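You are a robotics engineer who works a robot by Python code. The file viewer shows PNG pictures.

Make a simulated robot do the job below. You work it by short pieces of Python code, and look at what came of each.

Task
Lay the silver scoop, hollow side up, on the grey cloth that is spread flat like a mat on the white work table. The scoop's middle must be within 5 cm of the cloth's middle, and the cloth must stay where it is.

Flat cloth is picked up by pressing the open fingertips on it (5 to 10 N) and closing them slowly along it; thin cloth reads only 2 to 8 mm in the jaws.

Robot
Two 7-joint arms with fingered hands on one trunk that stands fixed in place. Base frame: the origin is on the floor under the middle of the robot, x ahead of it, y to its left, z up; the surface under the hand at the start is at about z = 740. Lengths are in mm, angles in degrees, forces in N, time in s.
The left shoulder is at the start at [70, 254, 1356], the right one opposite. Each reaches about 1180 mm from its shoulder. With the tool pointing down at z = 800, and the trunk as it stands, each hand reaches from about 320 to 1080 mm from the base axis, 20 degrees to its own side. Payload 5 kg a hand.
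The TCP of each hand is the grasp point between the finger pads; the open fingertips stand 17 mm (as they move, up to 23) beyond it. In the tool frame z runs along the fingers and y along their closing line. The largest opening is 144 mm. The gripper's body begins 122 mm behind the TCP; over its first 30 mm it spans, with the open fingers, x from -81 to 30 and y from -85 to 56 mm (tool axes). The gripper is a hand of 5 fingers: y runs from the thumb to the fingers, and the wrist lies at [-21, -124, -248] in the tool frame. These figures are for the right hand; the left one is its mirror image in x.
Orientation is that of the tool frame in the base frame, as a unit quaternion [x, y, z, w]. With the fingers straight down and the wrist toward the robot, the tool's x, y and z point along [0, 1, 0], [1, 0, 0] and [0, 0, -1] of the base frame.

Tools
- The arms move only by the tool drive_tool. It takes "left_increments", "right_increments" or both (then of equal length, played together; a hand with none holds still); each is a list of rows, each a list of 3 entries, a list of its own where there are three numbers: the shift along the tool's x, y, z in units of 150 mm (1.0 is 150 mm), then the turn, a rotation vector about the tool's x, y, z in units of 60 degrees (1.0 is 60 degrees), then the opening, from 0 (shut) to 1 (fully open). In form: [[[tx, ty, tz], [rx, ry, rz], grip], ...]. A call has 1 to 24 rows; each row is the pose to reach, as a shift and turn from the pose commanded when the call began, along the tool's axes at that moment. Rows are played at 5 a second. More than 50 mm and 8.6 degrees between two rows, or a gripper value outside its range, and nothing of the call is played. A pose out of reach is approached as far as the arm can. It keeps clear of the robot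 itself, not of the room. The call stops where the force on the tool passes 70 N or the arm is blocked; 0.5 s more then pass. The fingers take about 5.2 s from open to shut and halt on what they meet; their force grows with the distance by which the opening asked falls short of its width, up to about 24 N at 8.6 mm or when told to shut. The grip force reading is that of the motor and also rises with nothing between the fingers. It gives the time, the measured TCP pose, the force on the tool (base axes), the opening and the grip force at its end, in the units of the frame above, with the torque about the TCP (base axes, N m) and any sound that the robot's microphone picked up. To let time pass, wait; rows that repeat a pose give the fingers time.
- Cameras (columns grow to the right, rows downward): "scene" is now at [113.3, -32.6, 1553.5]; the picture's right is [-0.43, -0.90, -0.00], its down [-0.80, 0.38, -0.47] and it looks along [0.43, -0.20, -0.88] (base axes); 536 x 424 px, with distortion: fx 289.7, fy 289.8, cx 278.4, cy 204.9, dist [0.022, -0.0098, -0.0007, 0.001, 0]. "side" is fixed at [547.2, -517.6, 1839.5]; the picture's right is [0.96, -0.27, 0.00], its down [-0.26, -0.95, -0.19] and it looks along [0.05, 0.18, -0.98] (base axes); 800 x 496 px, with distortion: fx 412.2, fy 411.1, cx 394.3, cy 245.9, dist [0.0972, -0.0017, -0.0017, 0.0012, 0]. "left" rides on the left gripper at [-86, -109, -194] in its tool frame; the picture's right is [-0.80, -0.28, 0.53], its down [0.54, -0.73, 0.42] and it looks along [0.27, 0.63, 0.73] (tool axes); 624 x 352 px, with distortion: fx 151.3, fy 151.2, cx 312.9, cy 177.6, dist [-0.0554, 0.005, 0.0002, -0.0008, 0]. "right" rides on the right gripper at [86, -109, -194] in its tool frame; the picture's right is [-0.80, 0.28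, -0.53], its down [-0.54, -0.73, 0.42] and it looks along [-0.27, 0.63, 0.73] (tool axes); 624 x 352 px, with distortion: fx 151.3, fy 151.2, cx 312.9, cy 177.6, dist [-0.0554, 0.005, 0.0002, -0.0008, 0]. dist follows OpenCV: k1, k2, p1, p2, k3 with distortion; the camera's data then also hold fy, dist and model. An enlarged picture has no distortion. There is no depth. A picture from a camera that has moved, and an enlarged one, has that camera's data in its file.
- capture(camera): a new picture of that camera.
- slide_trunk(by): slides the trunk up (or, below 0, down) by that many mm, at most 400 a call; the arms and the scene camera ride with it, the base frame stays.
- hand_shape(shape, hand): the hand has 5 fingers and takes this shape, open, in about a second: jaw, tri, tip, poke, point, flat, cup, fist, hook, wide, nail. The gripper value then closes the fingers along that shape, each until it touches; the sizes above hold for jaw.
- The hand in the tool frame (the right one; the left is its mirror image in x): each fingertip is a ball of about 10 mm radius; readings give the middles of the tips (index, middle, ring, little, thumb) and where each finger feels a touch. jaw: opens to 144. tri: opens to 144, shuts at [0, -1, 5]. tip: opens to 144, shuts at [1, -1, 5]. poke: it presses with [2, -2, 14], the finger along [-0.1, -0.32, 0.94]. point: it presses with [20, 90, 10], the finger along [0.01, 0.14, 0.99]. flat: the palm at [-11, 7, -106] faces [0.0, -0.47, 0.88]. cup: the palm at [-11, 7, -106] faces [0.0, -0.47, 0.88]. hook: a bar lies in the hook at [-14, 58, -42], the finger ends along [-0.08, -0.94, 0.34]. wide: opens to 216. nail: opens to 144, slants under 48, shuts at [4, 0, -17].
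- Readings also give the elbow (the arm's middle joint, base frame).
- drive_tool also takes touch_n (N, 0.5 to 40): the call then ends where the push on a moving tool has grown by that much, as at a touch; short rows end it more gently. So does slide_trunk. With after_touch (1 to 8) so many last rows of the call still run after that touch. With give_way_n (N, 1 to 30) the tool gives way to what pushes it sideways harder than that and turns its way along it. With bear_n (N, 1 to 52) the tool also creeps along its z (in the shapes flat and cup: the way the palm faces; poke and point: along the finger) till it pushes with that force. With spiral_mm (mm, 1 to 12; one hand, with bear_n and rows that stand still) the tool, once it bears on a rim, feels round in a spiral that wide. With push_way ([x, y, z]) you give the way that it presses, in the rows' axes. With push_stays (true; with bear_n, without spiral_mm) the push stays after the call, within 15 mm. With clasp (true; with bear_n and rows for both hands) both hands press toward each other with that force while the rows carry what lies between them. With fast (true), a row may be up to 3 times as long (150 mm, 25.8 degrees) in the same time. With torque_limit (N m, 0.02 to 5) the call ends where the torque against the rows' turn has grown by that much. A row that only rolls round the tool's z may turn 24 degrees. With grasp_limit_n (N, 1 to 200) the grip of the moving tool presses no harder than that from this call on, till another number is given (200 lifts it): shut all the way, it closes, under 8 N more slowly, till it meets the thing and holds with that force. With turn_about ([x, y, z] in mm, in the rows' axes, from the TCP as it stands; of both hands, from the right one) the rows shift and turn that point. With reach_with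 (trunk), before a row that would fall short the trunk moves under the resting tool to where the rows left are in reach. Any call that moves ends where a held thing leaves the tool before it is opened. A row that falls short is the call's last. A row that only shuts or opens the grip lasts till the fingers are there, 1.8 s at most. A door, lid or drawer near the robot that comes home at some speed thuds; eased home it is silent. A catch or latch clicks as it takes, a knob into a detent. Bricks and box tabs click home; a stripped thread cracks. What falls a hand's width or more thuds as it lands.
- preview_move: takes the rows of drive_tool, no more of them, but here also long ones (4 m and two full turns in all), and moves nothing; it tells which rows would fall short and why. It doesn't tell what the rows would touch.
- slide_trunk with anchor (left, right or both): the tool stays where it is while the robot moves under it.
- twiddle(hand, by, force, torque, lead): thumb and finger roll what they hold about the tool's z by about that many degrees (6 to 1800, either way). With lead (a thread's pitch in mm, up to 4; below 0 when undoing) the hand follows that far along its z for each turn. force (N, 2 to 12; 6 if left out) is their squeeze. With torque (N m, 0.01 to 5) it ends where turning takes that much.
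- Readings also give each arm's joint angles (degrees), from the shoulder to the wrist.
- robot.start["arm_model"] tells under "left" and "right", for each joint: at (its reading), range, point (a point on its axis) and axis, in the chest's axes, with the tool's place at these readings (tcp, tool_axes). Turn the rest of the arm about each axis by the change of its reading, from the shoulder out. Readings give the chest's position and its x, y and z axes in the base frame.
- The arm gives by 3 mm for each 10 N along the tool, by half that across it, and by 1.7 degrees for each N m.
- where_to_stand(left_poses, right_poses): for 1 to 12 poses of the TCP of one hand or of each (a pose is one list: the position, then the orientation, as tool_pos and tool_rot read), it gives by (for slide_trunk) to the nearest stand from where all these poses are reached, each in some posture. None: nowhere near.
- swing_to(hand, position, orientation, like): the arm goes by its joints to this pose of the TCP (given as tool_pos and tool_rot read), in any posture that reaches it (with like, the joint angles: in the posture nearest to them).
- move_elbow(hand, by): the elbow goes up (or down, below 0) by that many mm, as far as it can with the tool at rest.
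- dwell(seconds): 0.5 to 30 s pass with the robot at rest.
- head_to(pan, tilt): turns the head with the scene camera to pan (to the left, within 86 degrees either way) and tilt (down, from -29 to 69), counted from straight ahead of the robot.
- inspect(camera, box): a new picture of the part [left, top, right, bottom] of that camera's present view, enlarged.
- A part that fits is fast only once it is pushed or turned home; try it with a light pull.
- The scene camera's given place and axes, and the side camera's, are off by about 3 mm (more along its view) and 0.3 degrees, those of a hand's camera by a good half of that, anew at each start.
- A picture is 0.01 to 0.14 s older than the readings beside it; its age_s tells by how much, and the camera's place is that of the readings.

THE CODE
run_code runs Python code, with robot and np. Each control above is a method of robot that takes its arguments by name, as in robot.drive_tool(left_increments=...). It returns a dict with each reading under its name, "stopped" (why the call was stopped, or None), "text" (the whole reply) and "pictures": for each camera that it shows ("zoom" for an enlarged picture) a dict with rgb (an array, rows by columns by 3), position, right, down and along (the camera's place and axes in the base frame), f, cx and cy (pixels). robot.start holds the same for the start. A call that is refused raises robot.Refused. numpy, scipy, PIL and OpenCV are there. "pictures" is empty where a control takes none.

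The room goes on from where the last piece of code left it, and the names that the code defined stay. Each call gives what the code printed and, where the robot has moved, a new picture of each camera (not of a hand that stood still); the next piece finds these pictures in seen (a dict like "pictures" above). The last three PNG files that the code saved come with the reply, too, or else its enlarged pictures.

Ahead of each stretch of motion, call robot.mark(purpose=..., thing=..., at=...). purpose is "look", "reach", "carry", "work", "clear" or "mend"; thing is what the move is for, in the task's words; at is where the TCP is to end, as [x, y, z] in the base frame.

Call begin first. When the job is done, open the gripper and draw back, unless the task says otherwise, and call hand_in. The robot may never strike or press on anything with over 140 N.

Request:
begin()

```text
The code runs in /workdir/runs/start0.
time: 0.0
left_tool_pos: [601.4, 5.3, 976.5]
left_tool_rot: [0.707, 0.707, 0.0, -0.001]
left_wrist_force: [-0.5, -0.2, 0.3]
left_moment: [-0.02, -0.04, 0.01]
left_opening: 143.7
left_grip_force: 0.2
left_shape: jaw
left_fingertips: [[-9.2, 81.0, 4.4], [15.8, 82.0, 6.0], [39.2, 83.4, 0.3], [61.0, 80.2, -25.7], [-0.3, -83.4, 3.1]]
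left_joint angles: [14.4, -6.4, -28.7, 124.9, -16.6, -106.6, 20.1]
left_elbow: [215.4, 185.8, 912.6]
right_tool_pos: [502.7, -672.0, 981.9]
right_tool_rot: [0.707, 0.707, -0.001, 0.0]
right_wrist_force: [-0.5, 0.0, -0.9]
right_moment: [0.02, 0.01, -0.01]
right_opening: 143.6
right_grip_force: 0.0
right_shape: jaw
right_fingertips: [[9.6, 80.4, 5.5], [-16.6, 81.0, 6.3], [-39.7, 82.8, -0.3], [-61.3, 79.7, -25.5], [0.7, -83.2, 2.5]]
right_joint angles: [-36.1, 56.6, 44.1, 114.7, 66.6, -66.0, 0.0]
right_elbow: [-48.2, -658.7, 1150.0]
trunk travel left (down, up): [-454.0, 486.0]
chest position: [4.1, -4.2, 1355.9]
chest axes: [[1.0, 0.0, -0.0031], [0.0, 1.0, 0.0031], [0.0031, -0.0031, 1.0]]
head pan, tilt: [-25.4, 61.5]
at 0 s; pictures: scene, right, left, side
```

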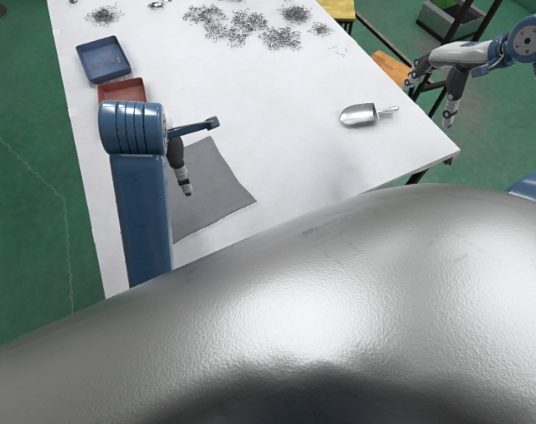

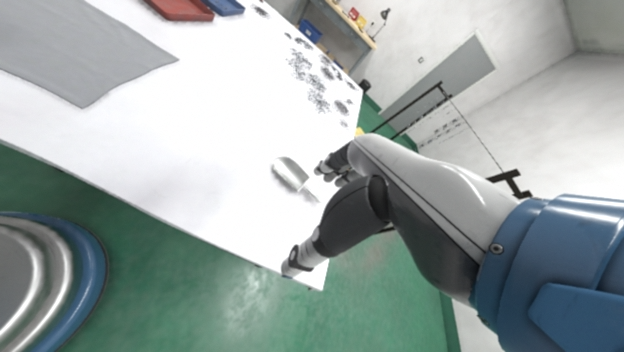

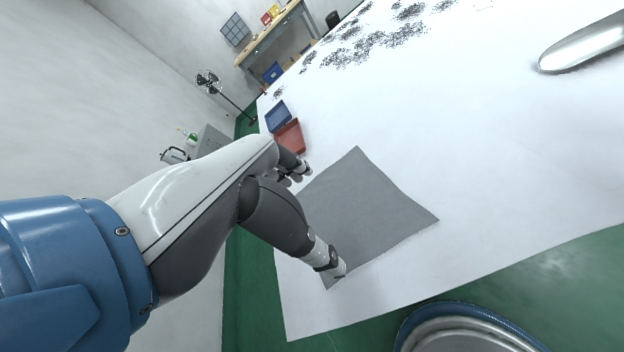

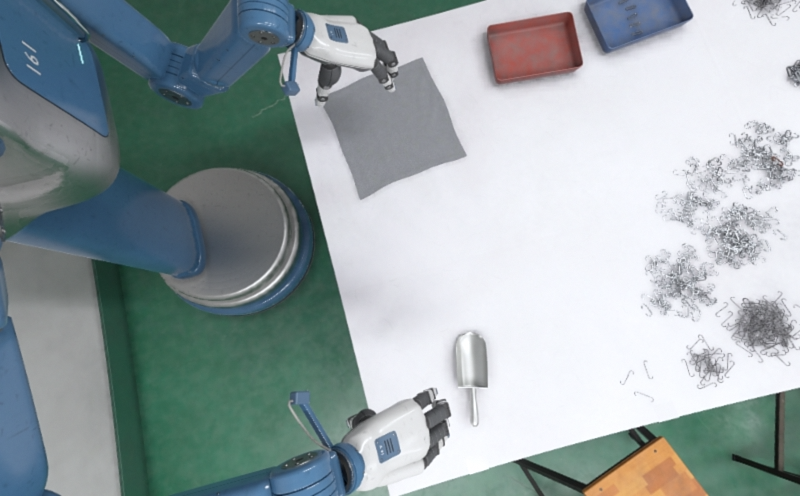

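```python
from PIL import Image
print(robot.start.keys())
P=robot.start['pictures']
for k,v in P.items():
    print(k,{a:b for a,b in v.items() if a!='rgb'})
z1=robot.inspect(camera='side',box=[420,320,530,435])['pictures']['zoom']
z2=robot.inspect(camera='scene',box=[325,85,415,145])['pictures']['zoom']
z3=robot.inspect(camera='right',box=[255,140,345,215])['pictures']['zoom']
for i,z in enumerate([z1,z2,z3]):
    print({a:b for a,b in z.items() if a!='rgb'},z['rgb'].shape)
    Image.fromarray(z['rgb']).save(f'z{i}.png')
print(robot.start['arm_model'])
```

```text
dict_keys(['stopped', 'text', 'time', 'left_tool_pos', 'left_tool_rot', 'left_wrist_force', 'left_moment', 'left_opening', 'left_grip_force', 'left_shape', 'left_fingertips', 'left_joint angles', 'left_elbow', 'right_tool_pos', 'right_tool_rot', 'right_wrist_force', 'right_moment', 'right_opening', 'right_grip_force', 'right_shape', 'right_fingertips', 'right_joint angles', 'right_elbow', 'trunk travel left (down, up)', 'chest position', 'chest axes', 'head pan, tilt', 'pictures', 'arm_model'])
scene {'position': array([ 113.3,  -32.6, 1553.5]), 'right': array([-0.4286, -0.9035, -0.0015]), 'down': array([-0.7956,  0.3782, -0.4733]), 'along': array([ 0.4282, -0.2017, -0.8809]), 'f': 289.7, 'cx': 278.4, 'cy': 204.9, 'fy': 289.8, 'dist': array([ 0.022 , -0.0098, -0.0007,  0.001 ,  0.    ]), 'model': 'radial', 'age_s': 0.028}
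right {'position': array([ 394.3, -585.4, 1177.9]), 'right': array([ 0.2852, -0.7964,  0.5333]), 'down': array([-0.7257, -0.5429, -0.4226]), 'along': array([ 0.626 , -0.2665, -0.7328]), 'f': 151.3, 'cx': 312.9, 'cy': 177.6, 'fy': 151.2, 'dist': array([-0.0554,  0.005 ,  0.0002, -0.0008,  0.    ]), 'model': 'radial', 'age_s': 0.031}
left {'position': array([ 493.5,  -79. , 1170.6]), 'right': array([-0.2842, -0.7964, -0.5338]), 'down': array([-0.7267,  0.5421, -0.4219]), 'along': array([ 0.6254,  0.2679, -0.7329]), 'f': 151.3, 'cx': 312.9, 'cy': 177.6, 'fy': 151.2, 'dist': array([-0.0554,  0.005 ,  0.0002, -0.0008,  0.    ]), 'model': 'radial', 'age_s': 0.023}
side {'position': array([ 547.2, -517.6, 1839.5]), 'right': array([ 0.9636, -0.2672,  0.    ]), 'down': array([-0.2624, -0.9465, -0.1877]), 'along': array([ 0.0502,  0.1809, -0.9822]), 'f': 412.2, 'cx': 394.3, 'cy': 245.9, 'fy': 411.1, 'dist': array([ 0.0972, -0.0017, -0.0017,  0.0012,  0.    ]), 'model': 'radial', 'age_s': 0.022}
{'position': array([ 547.2, -517.6, 1839.5]), 'right': array([ 0.9636, -0.2672,  0.    ]), 'down': array([-0.2624, -0.9465, -0.1877]), 'along': array([ 0.0502,  0.1809, -0.9822]), 'f': 1824.2, 'cx': 48.1, 'cy': -325.1, 'age_s': 0.022} (499, 800, 3)
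{'position': array([ 113.3,  -32.6, 1553.5]), 'right': array([-0.4286, -0.9035, -0.0015]), 'down': array([-0.7956,  0.3782, -0.4733]), 'along': array([ 0.4282, -0.2017, -0.8809]), 'f': 1737.6, 'cx': -277.8, 'cy': 746.2, 'age_s': 0.028} (421, 536, 3)
{'position': array([ 394.3, -585.4, 1177.9]), 'right': array([ 0.2852, -0.7964,  0.5333]), 'down': array([-0.7257, -0.5429, -0.4226]), 'along': array([ 0.626 , -0.2665, -0.7328]), 'f': 698.0, 'cx': 372.3, 'cy': 175.5, 'age_s': 0.031} (350, 624, 3)
{'left': {'at': [14.41, -6.37, -28.73, 124.86, -16.65, -106.64, 20.14], 'range': [[-66.0, 170.0], [-23.0, 147.0], [-147.0, 147.0], [2.0, 144.0], [-164.0, 164.0], [-115.0, 115.0], [-172.0, 172.0]], 'point': [[65.9, 175.9, 0.1], [65.9, 257.9, -0.2], [101.0, 241.9, -135.1], [212.4, 187.8, -440.5], [311.3, 129.9, -355.7], [470.6, 34.0, -128.2], [503.9, 33.9, -172.0]], 'axis': [[0.0, -1.0, 0.0031], [0.9678, 0.0008, 0.2518], [-0.2503, 0.114, 0.9614], [-0.4897, -0.8715, -0.0242], [-0.5423, 0.3262, -0.7743], [-0.2736, -0.9399, -0.2043], [-0.6058, 0.0035, 0.7956]], 'slides': [False, False, False, False, False, False, False], 'tcp': [596.2, 11.6, -375.7], 'tool_axes': [[-0.0003, 1.0, -0.0046], [1.0, 0.0004, 0.005], [0.005, -0.0046, -1.0]]}, 'right': {'at': [-36.14, 56.64, 44.06, 114.67, 66.56, -65.98, 0.03], 'range': [[-66.0, 170.0], [-23.0, 147.0], [-147.0, 147.0], [2.0, 144.0], [-164.0, 164.0], [-115.0, 115.0], [-172.0, 172.0]], 'point': [[65.9, -167.5, 1.2], [65.9, -249.5, 1.4], [20.5, -367.0, -60.7], [-52.8, -654.5, -203.9], [84.9, -686.6, -185.6], [370.8, -686.1, -118.2], [404.2, -686.3, -162.0]], 'axis': [[0.0, -1.0, 0.0031], [-0.8094, 0.0018, 0.5872], [-0.3229, -0.8366, -0.4425], [-0.2104, -0.3924, 0.8954], [0.9733, 0.0018, 0.2295], [0.0003, -1.0, 0.0062], [0.6059, -0.0047, -0.7956]],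 'slides': [False, False, False, False, False, False, False], 'tcp': [496.4, -666.2, -365.9], 'tool_axes': [[0.0001, 1.0, -0.0059], [1.0, -0.0001, 0.0051], [0.0051, -0.0059, -1.0]]}}
at 0 s; pictures: z0.png, z1.png, z2.png
```

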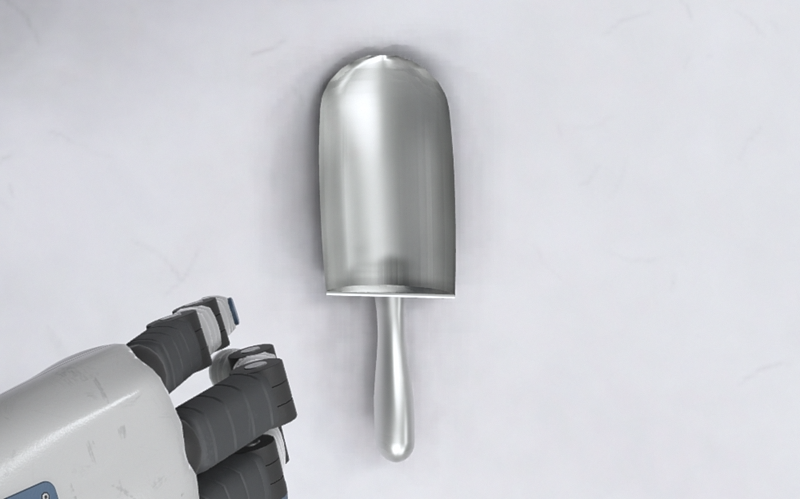

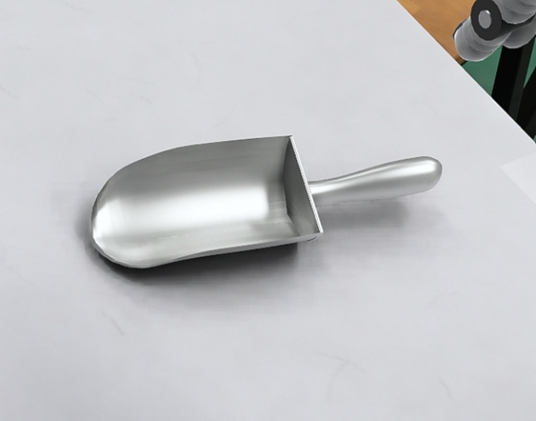

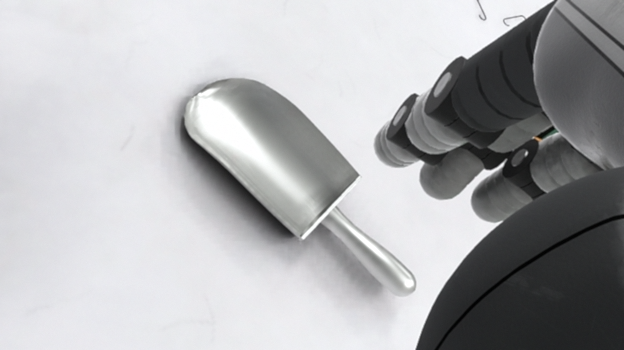

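```python
import cv2
def ray(c,u,v):
    if 'dist' in c:
        K=np.array([[c['f'],0,c['cx']],[0,c['fy'],c['cy']],[0,0,1]])
        x,y=cv2.undistortPointsIter(np.array([[[u,v]]],float),K,np.array(c['dist']),None,None,(3,100,1e-8))[0,0]
    else:
        x=(u-c['cx'])/c['f'];y=(v-c['cy'])/c['f']
    d=x*np.array(c['right'])+y*np.array(c['down'])+np.array(c['along'])
    return np.array(c['position'],float),d/np.linalg.norm(d)
def tri(*obs):
    A=np.zeros((3,3));b=np.zeros(3);rs=[ray(*o) for o in obs]
    for p,d in rs:
        M=np.eye(3)-np.outer(d,d);A+=M;b+=M@p
    X=np.linalg.solve(A,b)
    return X.round(1),[round(float(np.linalg.norm(np.cross(X-p,d))),1) for p,d in rs]
def onz(c,u,v,z):
    p,d=ray(c,u,v);return (p+d*(z-p[2])/d[2]).round(1)
def proj(c,X):
    d=np.array(X,float)-c['position'];x=d@c['right']/(d@c['along']);y=d@c['down']/(d@c['along'])
    if 'dist' in c:
        k1,k2,p1,p2,k3=c['dist'];r2=x*x+y*y;s=1+k1*r2+k2*r2*r2+k3*r2**3
        x,y=x*s+2*p1*x*y+p2*(r2+2*x*x),y*s+p1*(r2+2*y*y)+2*p2*x*y
    return np.array([c['f']*x+c['cx'],c.get('fy',c['f'])*y+c['cy']])
print('far corner',tri((z1,455,296),(z2,291,136),(z3,360,176)))
print('near corner',tri((z1,327,293),(z2,322,233),(z3,302,239)))
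print('handle end ball',tri((z1,395,443),(z2,425,173),(z3,401,282)))
print('handle root',tri((z1,389,298),(z2,311,192),(z3,330,214)))
print('tip',tri((z1,383,55),(z2,93,215),(z3,191,99)))
z4=robot.inspect(camera='side',box=[300,40,490,215])['pictures']['zoom']
z5=robot.inspect(camera='scene',box=[150,120,280,255])['pictures']['zoom']
z6=robot.inspect(camera='left',box=[270,130,460,300])['pictures']['zoom']
for i,z in enumerate([z4,z5,z6]):
    Image.fromarray(z['rgb']).save(f'z{i}.png')
```

```text
far corner (array([ 728.3, -720.5,  776.5]), [2.8, 3.2, 1.7])
near corner (array([ 661.5, -702.8,  761.9]), [2.6, 3.2, 1.5])
handle end ball (array([ 674.1, -787.8,  764.9]), [2.9, 3.2, 1.1])
handle root (array([ 693.5, -715.1,  762.4]), [1.6, 2.0, 1.1])
tip (array([ 732.1, -585.6,  751.5]), [2.0, 10.2, 9.0])
at 0 s; pictures: z0.png, z1.png, z2.png
```

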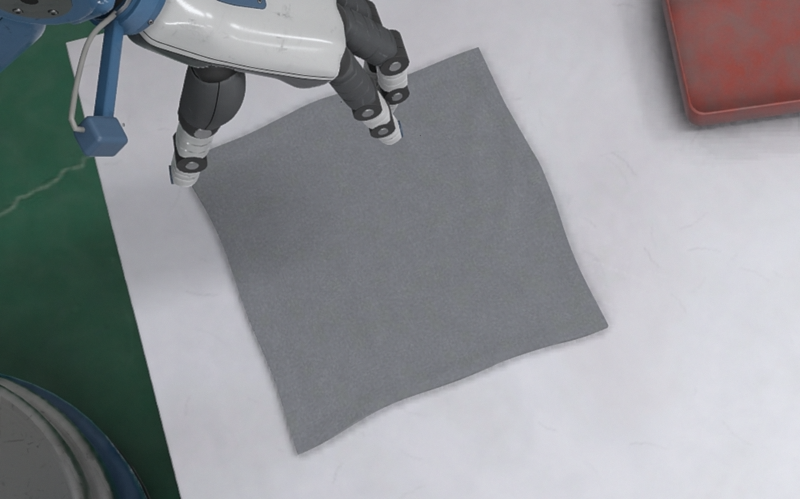

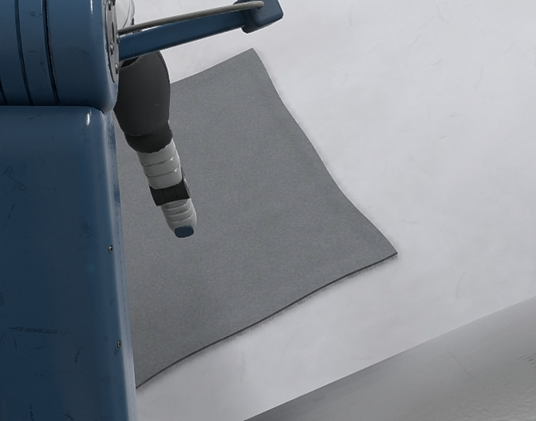

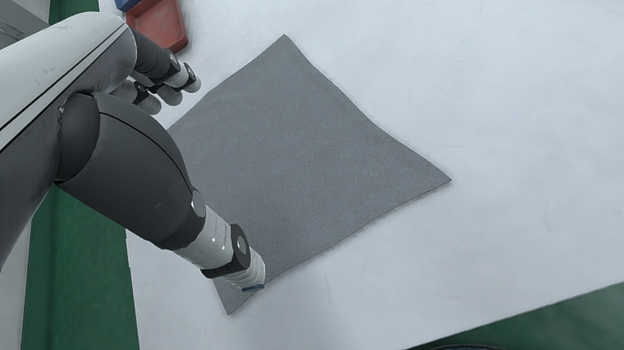

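```python
c1=tri((z4,608,326),(z5,253,48),(z6,285,34));c2=tri((z4,298,453),(z5,397,253),(z6,451,180))
print(c1,c2)
for zz in (738,742):
    C=[onz(z4,608,326,zz),onz(z4,298,453,zz),onz(z4,479,47,zz),onz(z6,229,315,zz)]
    print(C,np.mean(C,0))
print('table edge',onz(P['side'],279,57,740),onz(P['side'],389,490,740),onz(P['side'],799,388,740))
print(tri((P['scene'],459,151),(P['right'],324,289)))
z7=robot.inspect(camera='side',box=[440,370,505,435])['pictures']['zoom']
z8=robot.inspect(camera='left',box=[525,0,624,85])['pictures']['zoom']
z9=robot.inspect(camera='right',box=[268,150,325,207])['pictures']['zoom']
for i,z in enumerate([z7,z8,z9]):
    Image.fromarray(z['rgb']).save(f'z{i}.png')
```

```text
(array([ 867.6, -120.5,  745.3]), [1.1, 4.3, 3.2]) (array([ 547. , -163.4,  745. ]), [1.4, 3.5, 2.3])
[array([ 869.1, -118.9,  738. ]), array([ 547. , -162.6,  738. ]), array([832.7, 204.1, 738. ]), array([509.3, 157.3, 738. ])] [689.525  19.975 738.   ]
[array([ 867.9, -120.3,  742. ]), array([ 547. , -163.9,  742. ]), array([831.7, 201.4, 742. ]), array([509.1, 155.1, 742. ])] [688.925  18.075 742.   ]
table edge [430.7 310.6 740. ] [ 432.7 -882.3  740. ] [1427.9 -899.3  740. ]
(array([ 443.3, -929.1,  700. ]), [5.7, 5.7])
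at 0 s; pictures: z0.png, z1.png, z2.png
```

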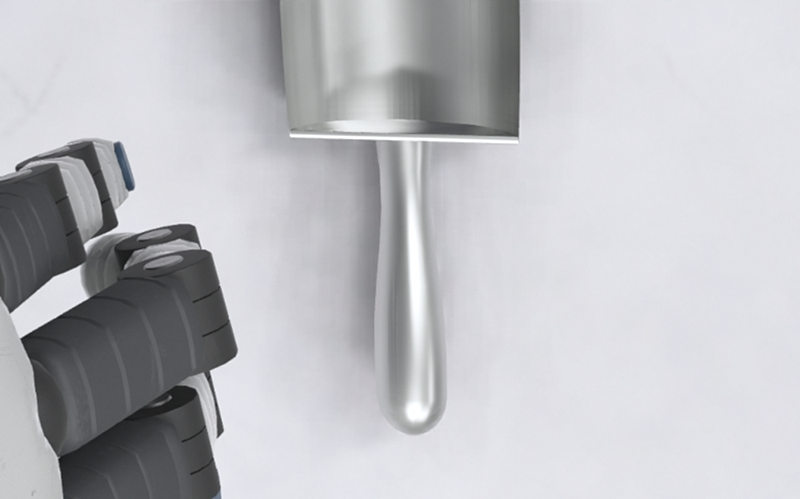

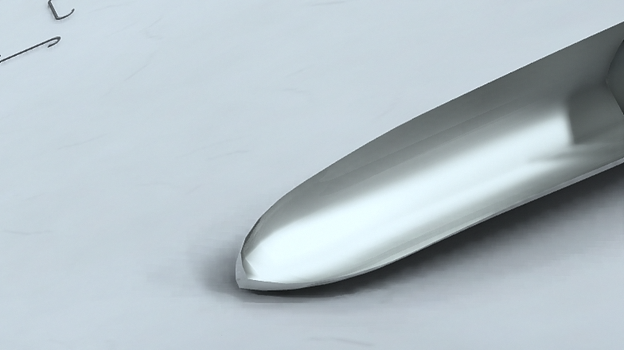

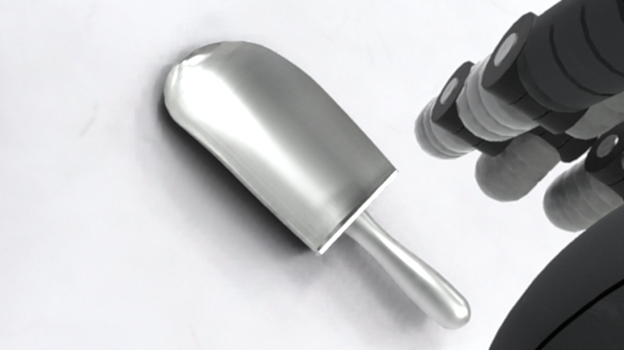

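```python
from scipy.spatial.transform import Rotation as R, Slerp
R0=R.from_matrix(np.array([[0,1,0],[1,0,0],[0,0,-1]],float).T)
def yawR(a): return R.from_euler('z',a,degrees=True)*R0
def rows_from(p0,r0,poses):
    return [[(r0.inv().apply(np.array(p)-p0)/150).tolist(),((r0.inv()*r).as_rotvec(degrees=True)/60).tolist(),float(g)] for p,r,g in poses]
def ease(n):
    t=np.arange(1,n+1)/n; return t*t*(3-2*t)
def line(p0,r0,g0,p1,r1,g1,n):
    S=Slerp([0,1],R.concatenate([r0,r1]))
    return [(p0+(np.array(p1)-p0)*s,S(s),g0+(g1-g0)*(i+1)/n) for i,s in enumerate(ease(n))]
def pose(r,h): return np.array(r[h+'_tool_pos'],float),R.from_quat(r[h+'_tool_rot'])
root=np.array([694.3,-712.5,763]);ball=np.array([674.1,-787.8,764.9])
tip=onz(z1,383,55,752);end=onz(z1,395,462,765)
print(tip,end,np.linalg.norm(tip-end),(tip+end)/2)
u=(tip-end);u[2]=0;u/=np.linalg.norm(u);yaw=-np.degrees(np.arctan2(u[0],u[1]));print(u,yaw)
G=root-33*u;G[2]=767;print(G)
pr,rr=pose(robot.start,'right');pl,rl=pose(robot.start,'left')
n=15
pre=G+[0,0,75]
Rr=rows_from(pr,rr,line(pr,rr,1,pre,yawR(yaw),0.45,n))
Lr=rows_from(pl,rl,line(pl,rl,1,[570,340,985],rl,1,n))
print(robot.preview_move(left_increments=Lr,right_increments=Rr)['text'])
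print(robot.preview_move(right_increments=rows_from(pr,rr,[(pre,yawR(yaw),.45),(G,yawR(yaw),.45),(pre,yawR(yaw),.45),([690,-400,870],yawR(-4),.45),([696,-38,850],yawR(7),.45),([696,-38,769],yawR(7),.45)]))['text'])
```

```text
[ 730.8 -587.2  752. ] [ 668.7 -798.9  765. ] 221.00294115689945 [ 699.75 -693.05  758.5 ]
[0.28147913 0.95956735 0.        ] -16.348503818148753
[ 685.01118862 -744.16572253  767.        ]
every row is in reach
left fingertips at the last pose, as now bent (base frame): [[651.0, 332.0, 980.0], [652.0, 357.0, 979.0], [653.0, 380.0, 985.0], [650.0, 402.0, 1011.0], [487.0, 341.0, 982.0]]
right fingertips at the last pose, as now bent (base frame): [[764.0, -758.0, 839.0], [758.0, -782.0, 838.0], [752.0, -804.0, 844.0], [743.0, -825.0, 870.0], [604.0, -720.0, 841.0]]
every row is in reach
right fingertips at the last pose, as now bent (base frame): [[774.0, -18.0, 767.0], [778.0, -43.0, 766.0], [782.0, -66.0, 772.0], [782.0, -88.0, 798.0], [613.0, -47.0, 769.0]]
at 0 s; pictures: scene, side
```

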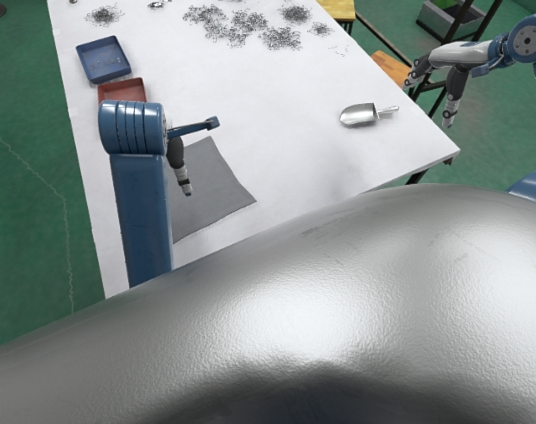

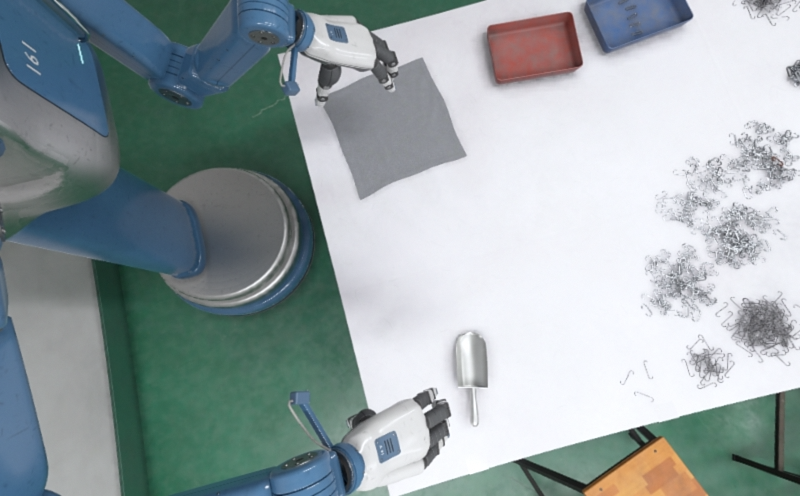

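```python
yaw=-15.3
pre=np.array([685.5,-744.5,830])
robot.mark(purpose='reach',thing='silver scoop',at=pre.tolist())
Rr=rows_from(pr,rr,line(pr,rr,1,pre,yawR(yaw),0.42,n))
Lr=rows_from(pl,rl,line(pl,rl,1,[580,330,980],rl,1,n))
r=robot.drive_tool(left_increments=Lr,right_increments=Rr)
print(r['text'])
```

```text
time: 4.3
left_tool_pos: [579.7, 331.1, 979.6]
left_tool_rot: [0.707, 0.707, 0.0, -0.001]
left_wrist_force: [-0.2, -0.8, -0.3]
left_moment: [0.0, 0.02, -0.01]
left_opening: 143.8
left_grip_force: 0.0
left_shape: jaw
left_fingertips: [[-9.2, 81.0, 4.4], [15.8, 82.0, 6.0], [39.2, 83.4, 0.3], [61.1, 79.8, -26.6], [-0.3, -83.4, 3.1]]
left_joint angles: [5.3, 29.9, 1.0, 134.6, 25.9, -98.5, 20.0]
left_elbow: [142.4, 485.7, 957.2]
right_tool_pos: [685.4, -744.8, 833.0]
right_tool_rot: [0.795, 0.607, -0.001, -0.001]
right_wrist_force: [0.6, -1.2, -0.7]
right_moment: [-0.01, 0.01, 0.0]
right_opening: 60.4
right_grip_force: 0.1
right_shape: jaw
right_fingertips: [[8.6, 40.3, 6.0], [-16.0, 40.0, 5.3], [-38.6, 41.1, -0.5], [-60.2, 44.0, -18.0], [0.3, -41.8, 3.7]]
right_joint angles: [5.9, 58.2, -2.5, 80.6, 51.4, -52.2, 10.9]
right_elbow: [130.3, -650.7, 1115.8]
left joints allow a turn about the tool's z of: [230.0, -60.0]
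right joints allow a turn about the tool's z of: [150.0, -90.0]
trunk travel left (down, up): [-454.0, 486.0]
chest position: [4.3, -2.7, 1356.0]
chest axes: [[1.0, 0.0, -0.0036], [0.0, 1.0, 0.0014], [0.0036, -0.0014, 1.0]]
head pan, tilt: [-25.4, 61.5]
at 4 s; pictures: scene, right, left, side
```

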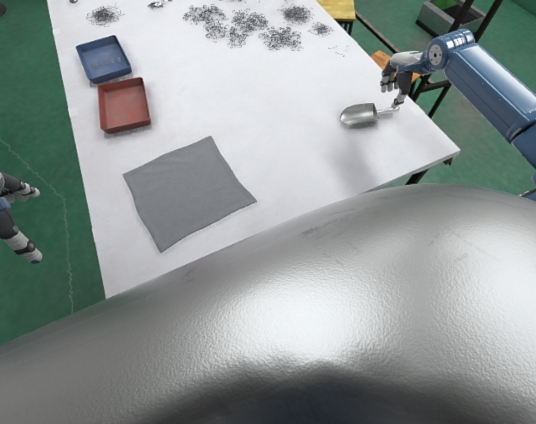

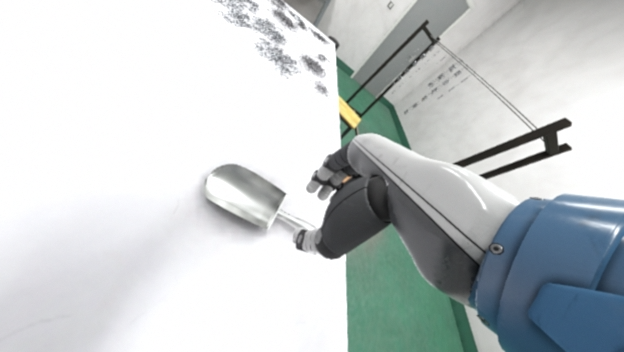

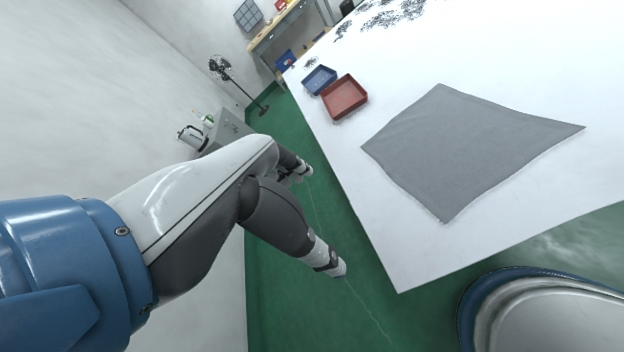

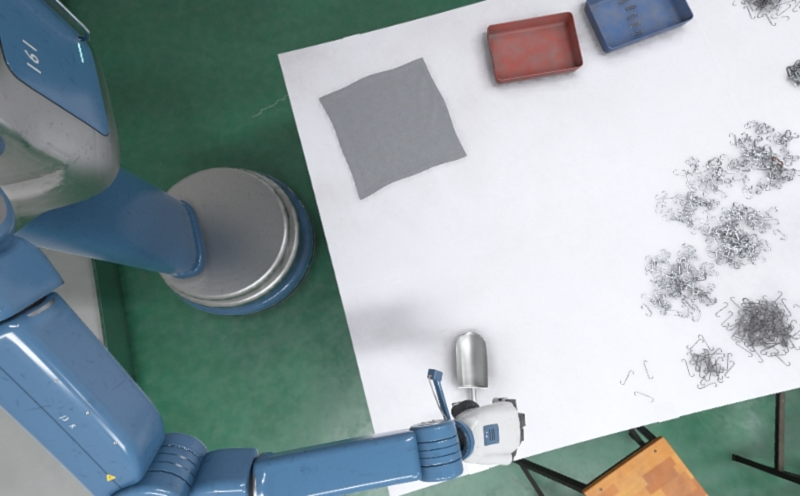

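```python
S1=dict(seen)
za=robot.inspect(camera='right',box=[240,170,335,250])['pictures']['zoom']
zb=robot.inspect(camera='scene',box=[335,70,425,140])['pictures']['zoom']
zc=robot.inspect(camera='side',box=[300,40,490,215])['pictures']['zoom']
def draw(z,pts,name):
    im=z['rgb'].copy()
    for X in pts:
        q=proj(z,X);print(name,X,q.round(1));cv2.circle(im,tuple(int(round(a)) for a in q),3,(255,0,0),1)
    Image.fromarray(im).save(name)
p,q=pose(r,'right')
tips=[p+q.apply(t) for t in r['right_fingertips']]
pts=[[728.3,-720.5,776.5],[661.5,-702.8,761.9],ball,[693.5,-715.1,762.4]]+[t.round(1) for t in tips]
draw(za,pts,'z0.png');draw(zb,pts,'z1.png');draw(zc,[[689,18,742]],'z2.png')
```

```text
z0.png [728.3, -720.5, 776.5] [307.5  96.2]
z0.png [661.5, -702.8, 761.9] [224.9 246.6]
z0.png [ 674.1 -787.8  764.9] [412.7 252.7]
z0.png [693.5, -715.1, 762.4] [269.9 176.2]
z0.png [ 726.5 -747.1  826.9] [416.7  76. ]
z0.png [ 719.8 -770.8  827.6] [464.7 106.9]
z0.png [ 714.9 -792.9  833.4] [515.3 127.7]
z0.png [ 712.  -814.5  850.9] [583.6 135.1]
z0.png [ 645.1 -733.5  829.4] [368.1 279.1]
z1.png [728.3, -720.5, 776.5] [239.1 195.6]
z1.png [661.5, -702.8, 761.9] [270.1 293.3]
z1.png [ 674.1 -787.8  764.9] [373.  233.2]
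z1.png [693.5, -715.1, 762.4] [257.1 252.1]
z1.png [ 726.5 -747.1  826.9] [302.2 118.6]
z1.png [ 719.8 -770.8  827.6] [341.6 112.9]
z1.png [ 714.9 -792.9  833.4] [380.1  99.2]
z1.png [ 712.  -814.5  850.9] [423.5  67. ]
z1.png [ 645.1 -733.5  829.4] [366.4 210.1]
z2.png [689, 18, 742] [391.5 243.8]
at 4 s; pictures: z0.png, z1.png, z2.png
```

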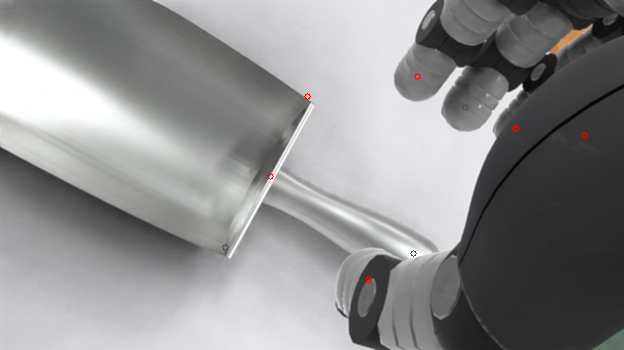

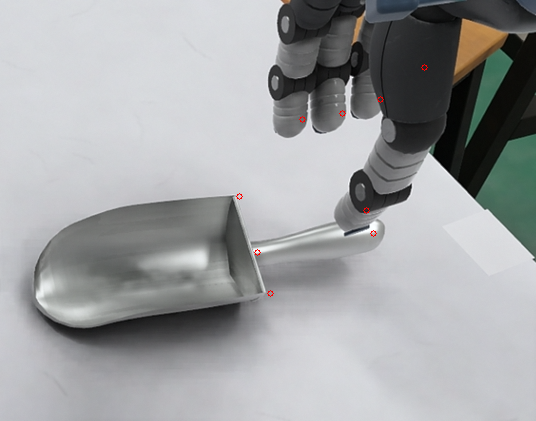

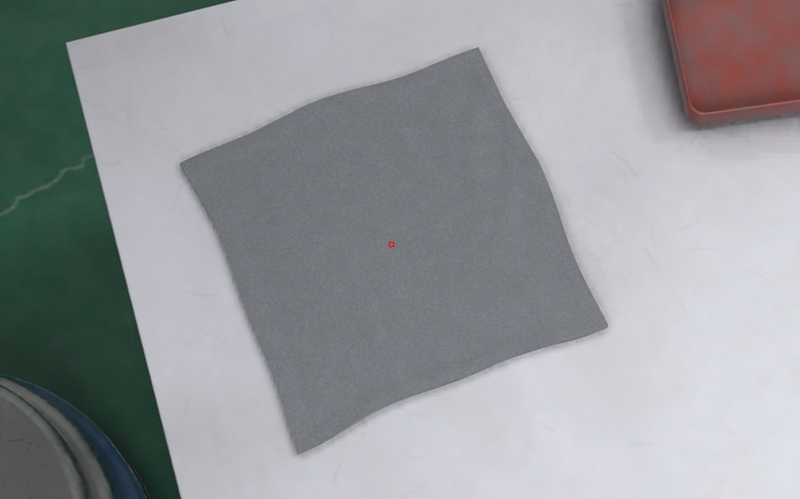

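```python
print('far',tri((za,314,104),(z9,397,170)),tri((za,314,104),(z9,397,170),(zb,234+12,197)),tri((za,314,104),(z9,397,170),(zb,234+12,197),(z1,455,296)))
print('near',tri((za,230,258),(z9,319,253)),tri((za,230,258),(z9,319,253),(zb,264+12,294)),tri((za,230,258),(z9,319,253),(zb,264+12,294),(z1,327,293)))
print('ball',tri((za,419,262),(z9,452,311),(zb,368+12,234)),tri((za,419,262),(z9,452,311),(zb,368+12,234),(z1,395,443)))
for zz in (758,762,766):
    print(zz,onz(za,281,188,zz),onz(za,320,209,zz),onz(za,362,232,zz),'|',onz(z9,362,226,zz),onz(z9,452,311,zz),'|',onz(z1,389,300,zz),onz(z1,395,443,zz))
```

```text
far (array([ 718.3, -718.1,  791. ]), [0.7, 0.7]) (array([ 723.6, -721.1,  781.3]), [1.4, 2.1, 1.7]) (array([ 724.6, -721.5,  780.3]), [1.5, 2.1, 1.7, 0.7])
near (array([ 655.3, -701.6,  773.1]), [1.0, 1.0]) (array([ 657.4, -703. ,  766.7]), [1.6, 1.8, 1.2]) (array([ 658. , -703.3,  765.9]), [1.8, 1.7, 1.1, 0.7])
ball (array([ 669.2, -786.9,  771. ]), [0.9, 1.6, 1.6]) (array([ 670.5, -788.2,  769.1]), [1.2, 1.8, 1.5, 0.7])
758 [ 691.1 -722.4  758. ] [ 686.  -742.1  758. ] [ 680.2 -764.2  758. ] | [ 696.  -721.8  758. ] [ 679.9 -793.3  758. ] | [ 692.2 -717.4  758. ] [ 672.5 -791.2  758. ]
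762 [ 689.8 -721.1  762. ] [ 684.8 -740.5  762. ] [ 679.1 -762.2  762. ] | [ 693.1 -720.5  762. ] [ 677.2 -791.3  762. ] | [ 691.7 -716.7  762. ] [ 672.  -790.2  762. ]
766 [ 688.5 -719.8  766. ] [ 683.6 -738.8  766. ] [ 677.9 -760.3  766. ] | [ 690.2 -719.2  766. ] [ 674.5 -789.3  766. ] | [ 691.2 -716.   766. ] [ 671.6 -789.1  766. ]
at 4 s; pictures: none, as the robot has not moved
```

```python
G=np.array([682.7,-743.5,765.])
robot.mark(purpose='reach',thing='silver scoop',at=G.tolist())
p,q=pose(r,'right')
r=robot.drive_tool(right_increments=rows_from(p,q,line(p,q,0.42,G,q,0.30,7)))
print(r['text'])
za=robot.inspect(camera='right',box=[250,150,370,260])['pictures']['zoom']
zb=robot.inspect(camera='scene',box=[335,70,425,140])['pictures']['zoom']
```

```text
time: 6.1
left_tool_pos: [579.8, 331.0, 979.6]
left_tool_rot: [0.707, 0.707, 0.0, -0.001]
left_wrist_force: [-0.3, 0.7, -0.7]
left_moment: [-0.02, -0.01, -0.01]
left_opening: 143.8
left_grip_force: 0.1
left_shape: jaw
left_fingertips: [[-9.2, 81.0, 4.4], [15.8, 82.0, 6.0], [39.2, 83.4, 0.3], [61.1, 79.8, -26.6], [-0.3, -83.4, 3.1]]
left_joint angles: [5.4, 29.9, 1.0, 134.6, 25.9, -98.6, 20.0]
left_elbow: [144.6, 484.3, 954.7]
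right_tool_pos: [682.2, -742.4, 765.6]
right_tool_rot: [0.795, 0.607, -0.002, -0.001]
right_wrist_force: [-0.7, 1.1, 0.0]
right_moment: [-0.01, 0.0, 0.01]
right_opening: 44.6
right_grip_force: 0.1
right_shape: jaw
right_fingertips: [[7.8, 31.1, 5.1], [-16.4, 32.7, 5.4], [-39.7, 31.9, 0.3], [-60.5, 35.2, -17.4], [0.4, -30.6, 4.2]]
right_joint angles: [6.5, 54.0, -4.9, 74.9, 49.8, -46.9, 8.0]
right_elbow: [135.0, -632.1, 1084.7]
right joints allow a turn about the tool's z of: [140.0, -70.0]
trunk travel left (down, up): [-454.0, 486.0]
chest position: [4.5, -2.8, 1356.0]
chest axes: [[1.0, 0.0, -0.0037], [0.0, 1.0, 0.0015], [0.0037, -0.0015, 1.0]]
head pan, tilt: [-25.4, 61.5]
at 6 s; pictures: scene, right, side, 020_zoom.png, 021_zoom.png
```

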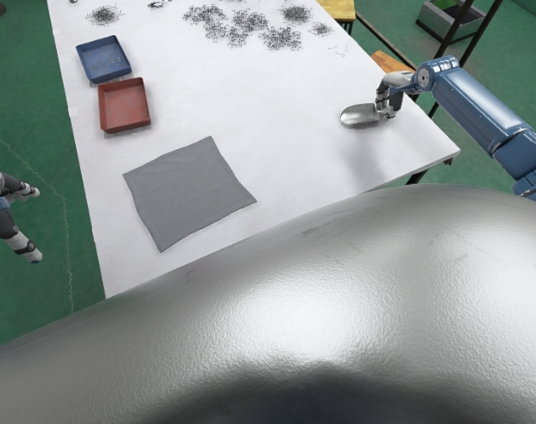

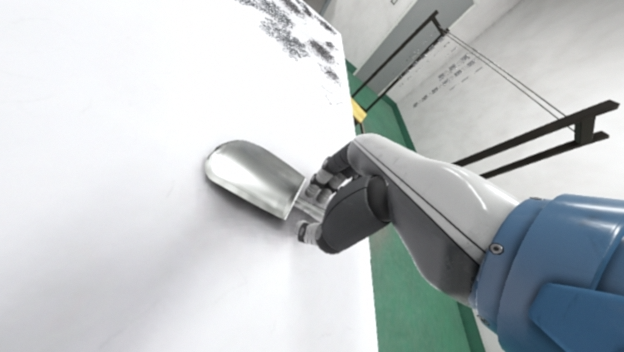

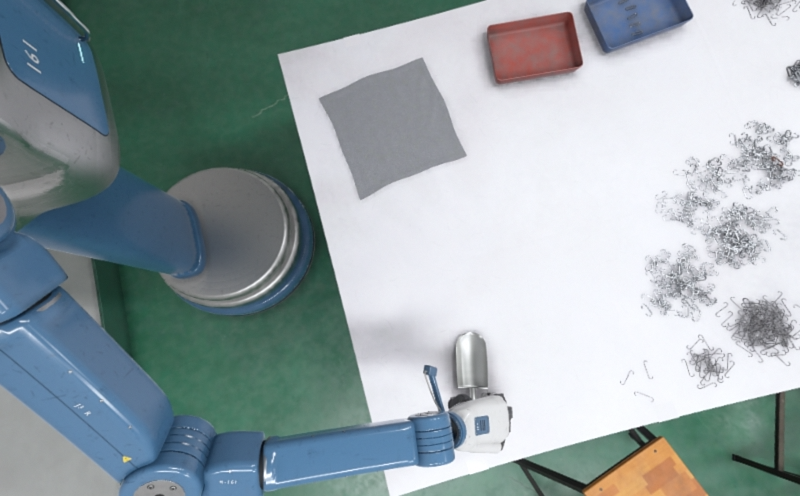

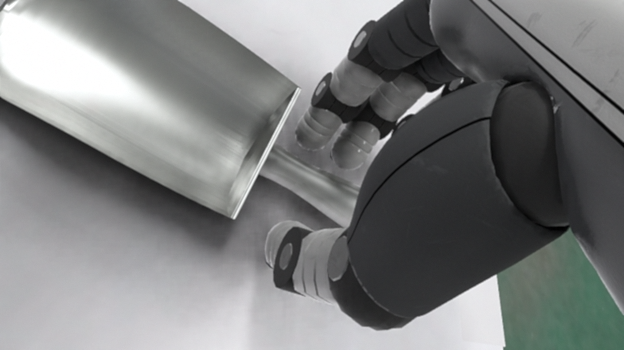

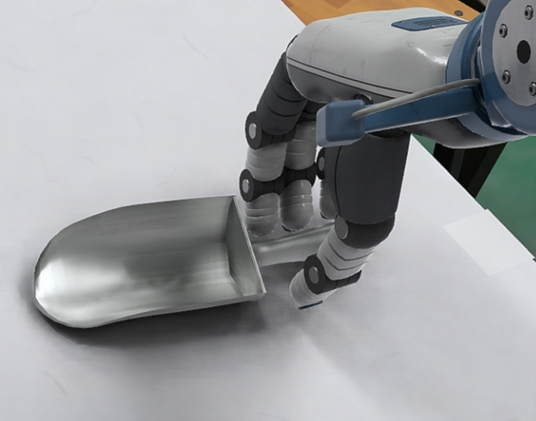

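```python
r=robot.drive_tool(right_increments=[[[0,0,0],[0,0,0],0.0]])
print(r['text'])
za=robot.inspect(camera='right',box=[250,150,370,260])['pictures']['zoom']
zb=robot.inspect(camera='scene',box=[335,70,425,140])['pictures']['zoom']
```

```text
time: 8.0
left_tool_pos: [578.3, 331.2, 980.4]
left_tool_rot: [0.707, 0.707, 0.0, -0.001]
left_wrist_force: [-0.1, -0.8, -0.1]
left_mean force: [-0.14, -0.01, -0.05]
left_moment: [0.01, 0.02, 0.02]
left_opening: 143.8
left_grip_force: 0.1
left_shape: jaw
left_fingertips: [[-9.2, 81.0, 4.4], [15.8, 82.0, 6.0], [39.2, 83.4, 0.3], [61.1, 79.8, -26.6], [-0.3, -83.4, 3.1]]
left_joint angles: [5.5, 29.9, 0.9, 134.6, 25.9, -98.6, 20.1]
left_elbow: [143.3, 489.7, 957.6]
right_tool_pos: [682.6, -741.0, 763.9]
right_tool_rot: [0.795, 0.607, -0.002, -0.001]
right_wrist_force: [0.3, 0.5, 0.1]
right_mean force: [0.22, -0.16, 0.02]
right_moment: [0.03, 0.02, 0.03]
right_opening: 10.0
right_grip_force: 23.9
right_shape: jaw
right_fingertips: [[7.5, 13.3, 5.9], [-15.8, 13.8, 5.3], [-38.8, 12.3, 1.5], [-60.9, 11.6, -17.7], [1.2, -18.0, 4.7]]
right_touch: [[9.3, 6.6, 3.8], [-15.1, 5.7, 1.4], [-38.0, 5.1, -1.5], -, [0.0, -10.4, 1.1]]
right_joint angles: [6.6, 53.9, -4.9, 74.8, 49.7, -46.9, 7.9]
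right_elbow: [139.8, -630.3, 1082.4]
right joints allow a turn about the tool's z of: [140.0, -70.0]
trunk travel left (down, up): [-454.0, 486.0]
chest position: [4.6, -2.8, 1356.0]
chest axes: [[1.0, 0.0, -0.0038], [0.0, 1.0, 0.0015], [0.0038, -0.0015, 1.0]]
head pan, tilt: [-25.4, 61.5]
at 8 s; pictures: scene, right, side, 024_zoom.png, 025_zoom.png
```

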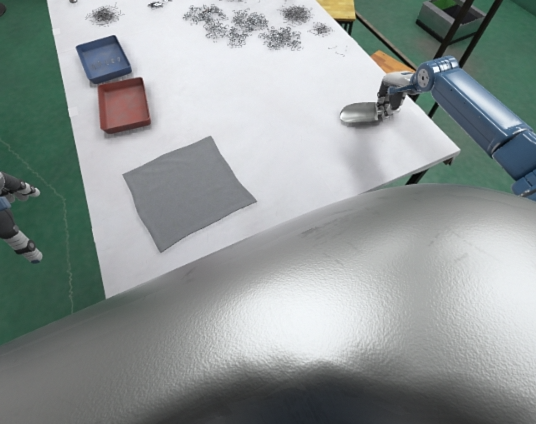

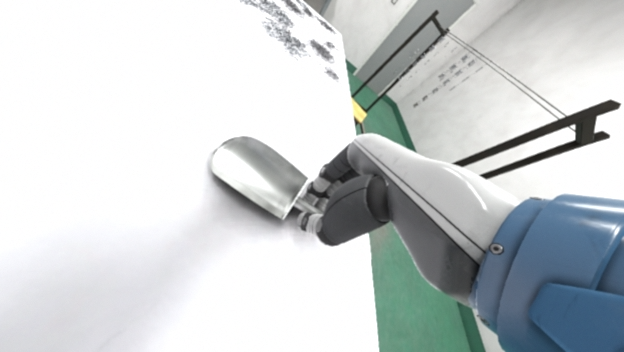

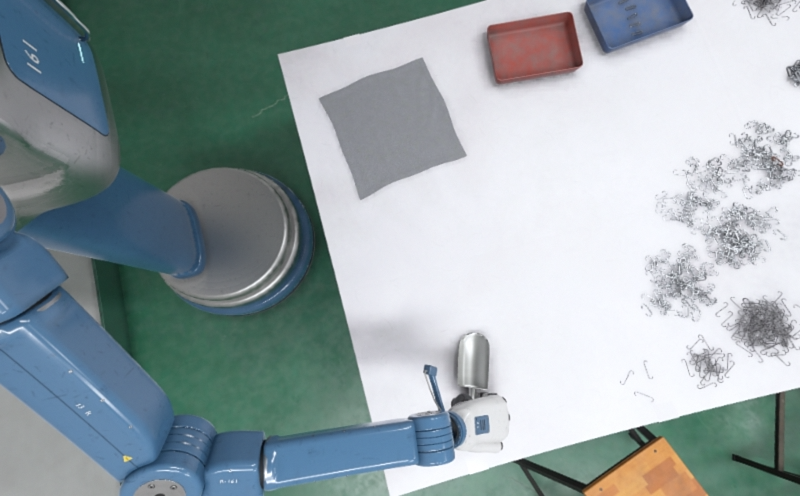

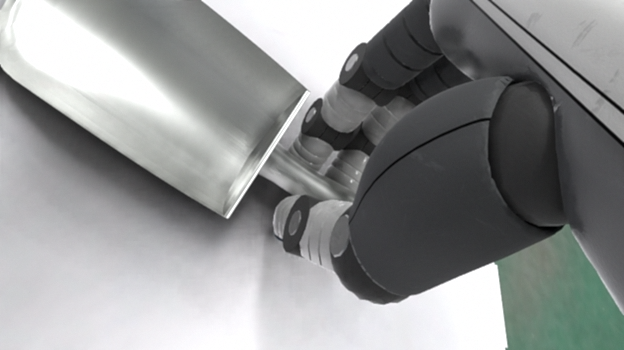

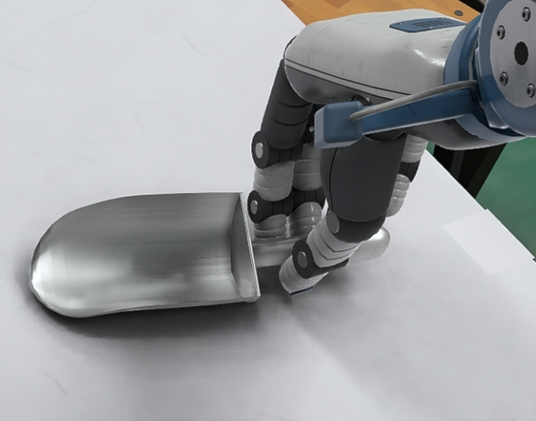

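```python
p,q=pose(r,'right');Pg=p.copy();za_g=za;zb_g=zb
up=p+[0,8,60]
robot.mark(purpose='carry',thing='silver scoop',at=up.round(1).tolist())
poses=[(p+np.array([0,8*s**3,60*s]),q,0) for s in ease(6)]
r=robot.drive_tool(right_increments=rows_from(p,q,poses))
print(r['text'])
za=robot.inspect(camera='right',box=[190,120,370,260])['pictures']['zoom']
zb=robot.inspect(camera='scene',box=[335,60,425,135])['pictures']['zoom']
zs=robot.inspect(camera='side',box=[425,320,535,435])['pictures']['zoom']
```

```text
time: 9.7
left_tool_pos: [578.5, 331.2, 980.3]
left_tool_rot: [0.707, 0.707, 0.0, -0.001]
left_wrist_force: [-0.5, -0.1, 0.5]
left_moment: [0.0, 0.01, 0.03]
left_opening: 143.8
left_grip_force: 0.1
left_shape: jaw
left_fingertips: [[-9.2, 81.0, 4.4], [15.8, 82.0, 6.0], [39.2, 83.4, 0.3], [61.1, 79.8, -26.6], [-0.3, -83.4, 3.1]]
left_joint angles: [5.5, 29.9, 0.9, 134.6, 25.9, -98.6, 20.1]
left_elbow: [143.3, 489.7, 957.6]
right_tool_pos: [681.4, -735.6, 824.6]
right_tool_rot: [0.795, 0.607, -0.002, 0.0]
right_wrist_force: [-0.4, 0.2, -1.1]
right_moment: [0.01, 0.0, 0.02]
right_opening: 2.6
right_grip_force: 23.7
right_shape: jaw
right_fingertips: [[8.3, 8.9, 4.8], [-15.2, 4.6, 3.4], [-37.5, 6.2, -1.7], [-61.2, 7.4, -16.4], [1.5, -5.2, 0.6]]
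right_touch: [[10.4, 12.3, -19.0], -, -, -, [1.5, -7.0, -26.9]]
right_joint angles: [4.9, 57.5, -2.4, 81.6, 50.1, -51.9, 12.1]
right_elbow: [128.0, -648.8, 1109.0]
right joints allow a turn about the tool's z of: [160.0, -90.0]
trunk travel left (down, up): [-454.0, 486.0]
chest position: [4.7, -2.9, 1355.9]
chest axes: [[1.0, 0.0, -0.0038], [0.0, 1.0, 0.0015], [0.0038, -0.0015, 1.0]]
head pan, tilt: [-25.4, 61.5]
at 10 s; pictures: scene, right, side, 028_zoom.png, 029_zoom.png, 030_zoom.png
```

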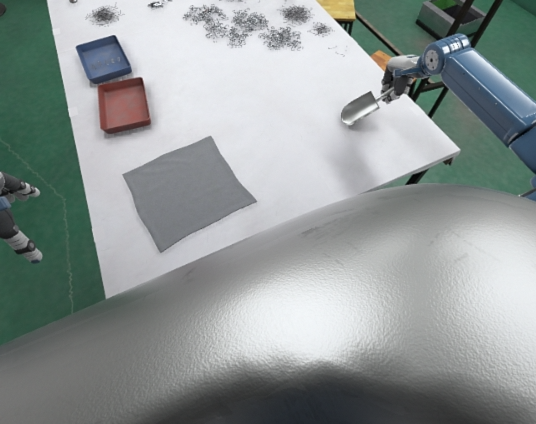

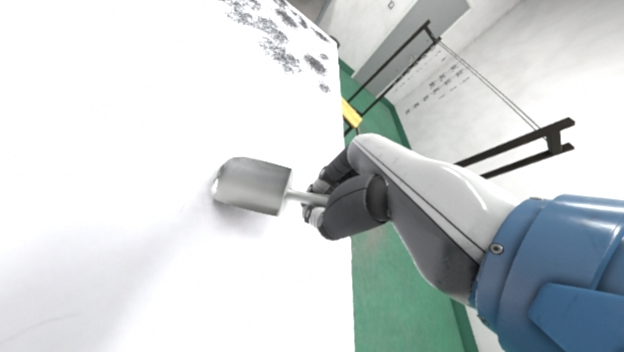

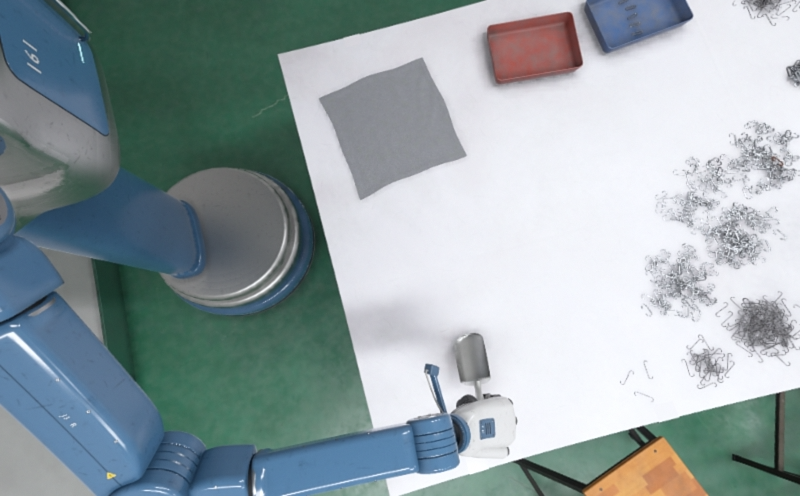

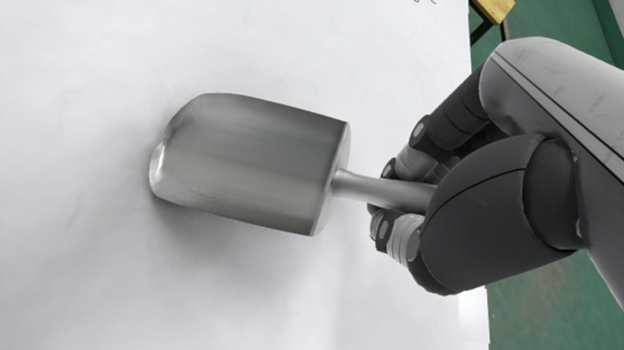

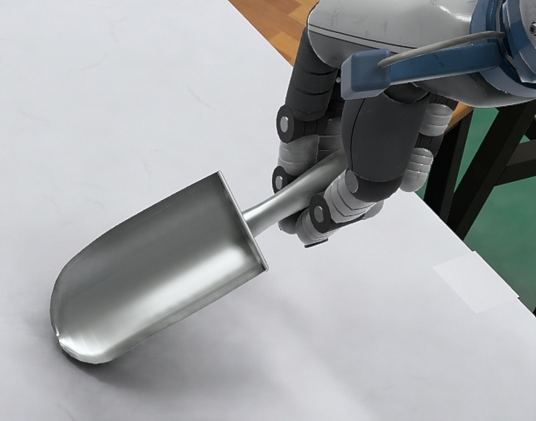

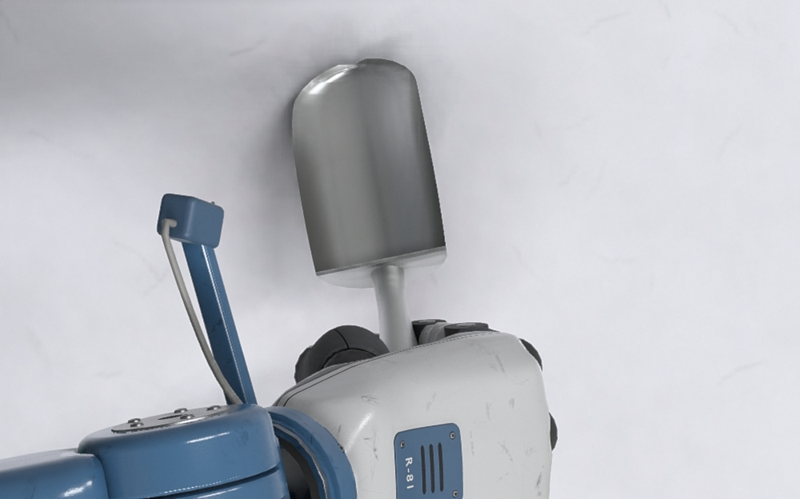

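```python
nose=tri((zs,358,63),(zb,58+12,337),(za,163,143))
fc=tri((zs,445,247),(zb,219+12,172),(za,346,122))
nc=tri((zs,316,274),(zb,267+12,270),(za,311,236))
hr=tri((zs,386,270),(zb,247+12,223),(za,338,183))
h2=tri((zs,399,345),(zb,325+12,174),(za,425,199))
print(nose,fc,nc,hr,h2,sep='\n')
d=h2[0]-hr[0];print('pitch',np.degrees(np.arctan2(d[2],np.hypot(d[0],d[1]))))
zl=robot.inspect(camera='right',box=[195,150,260,215])['pictures']['zoom']
zl2=robot.inspect(camera='left',box=[520,0,624,70])['pictures']['zoom']
print(proj(S1['left'],nose[0]))
```

```text
(array([ 726.8, -593.3,  743. ]), [2.8, 1.5, 1.9])
(array([ 727.3, -688.1,  843.5]), [1.2, 0.9, 0.6])
(array([ 660.9, -686.9,  820.7]), [1.2, 0.4, 1.1])
(array([ 696.2, -695. ,  825.3]), [2.3, 0.1, 2.2])
(array([ 682.6, -727.4,  865.6]), [6.3, 3.2, 6.1])
pitch 48.91400868510915
[ 903.75463807 -152.76534692]
at 10 s; pictures: 032_zoom.png, 033_zoom.png
```

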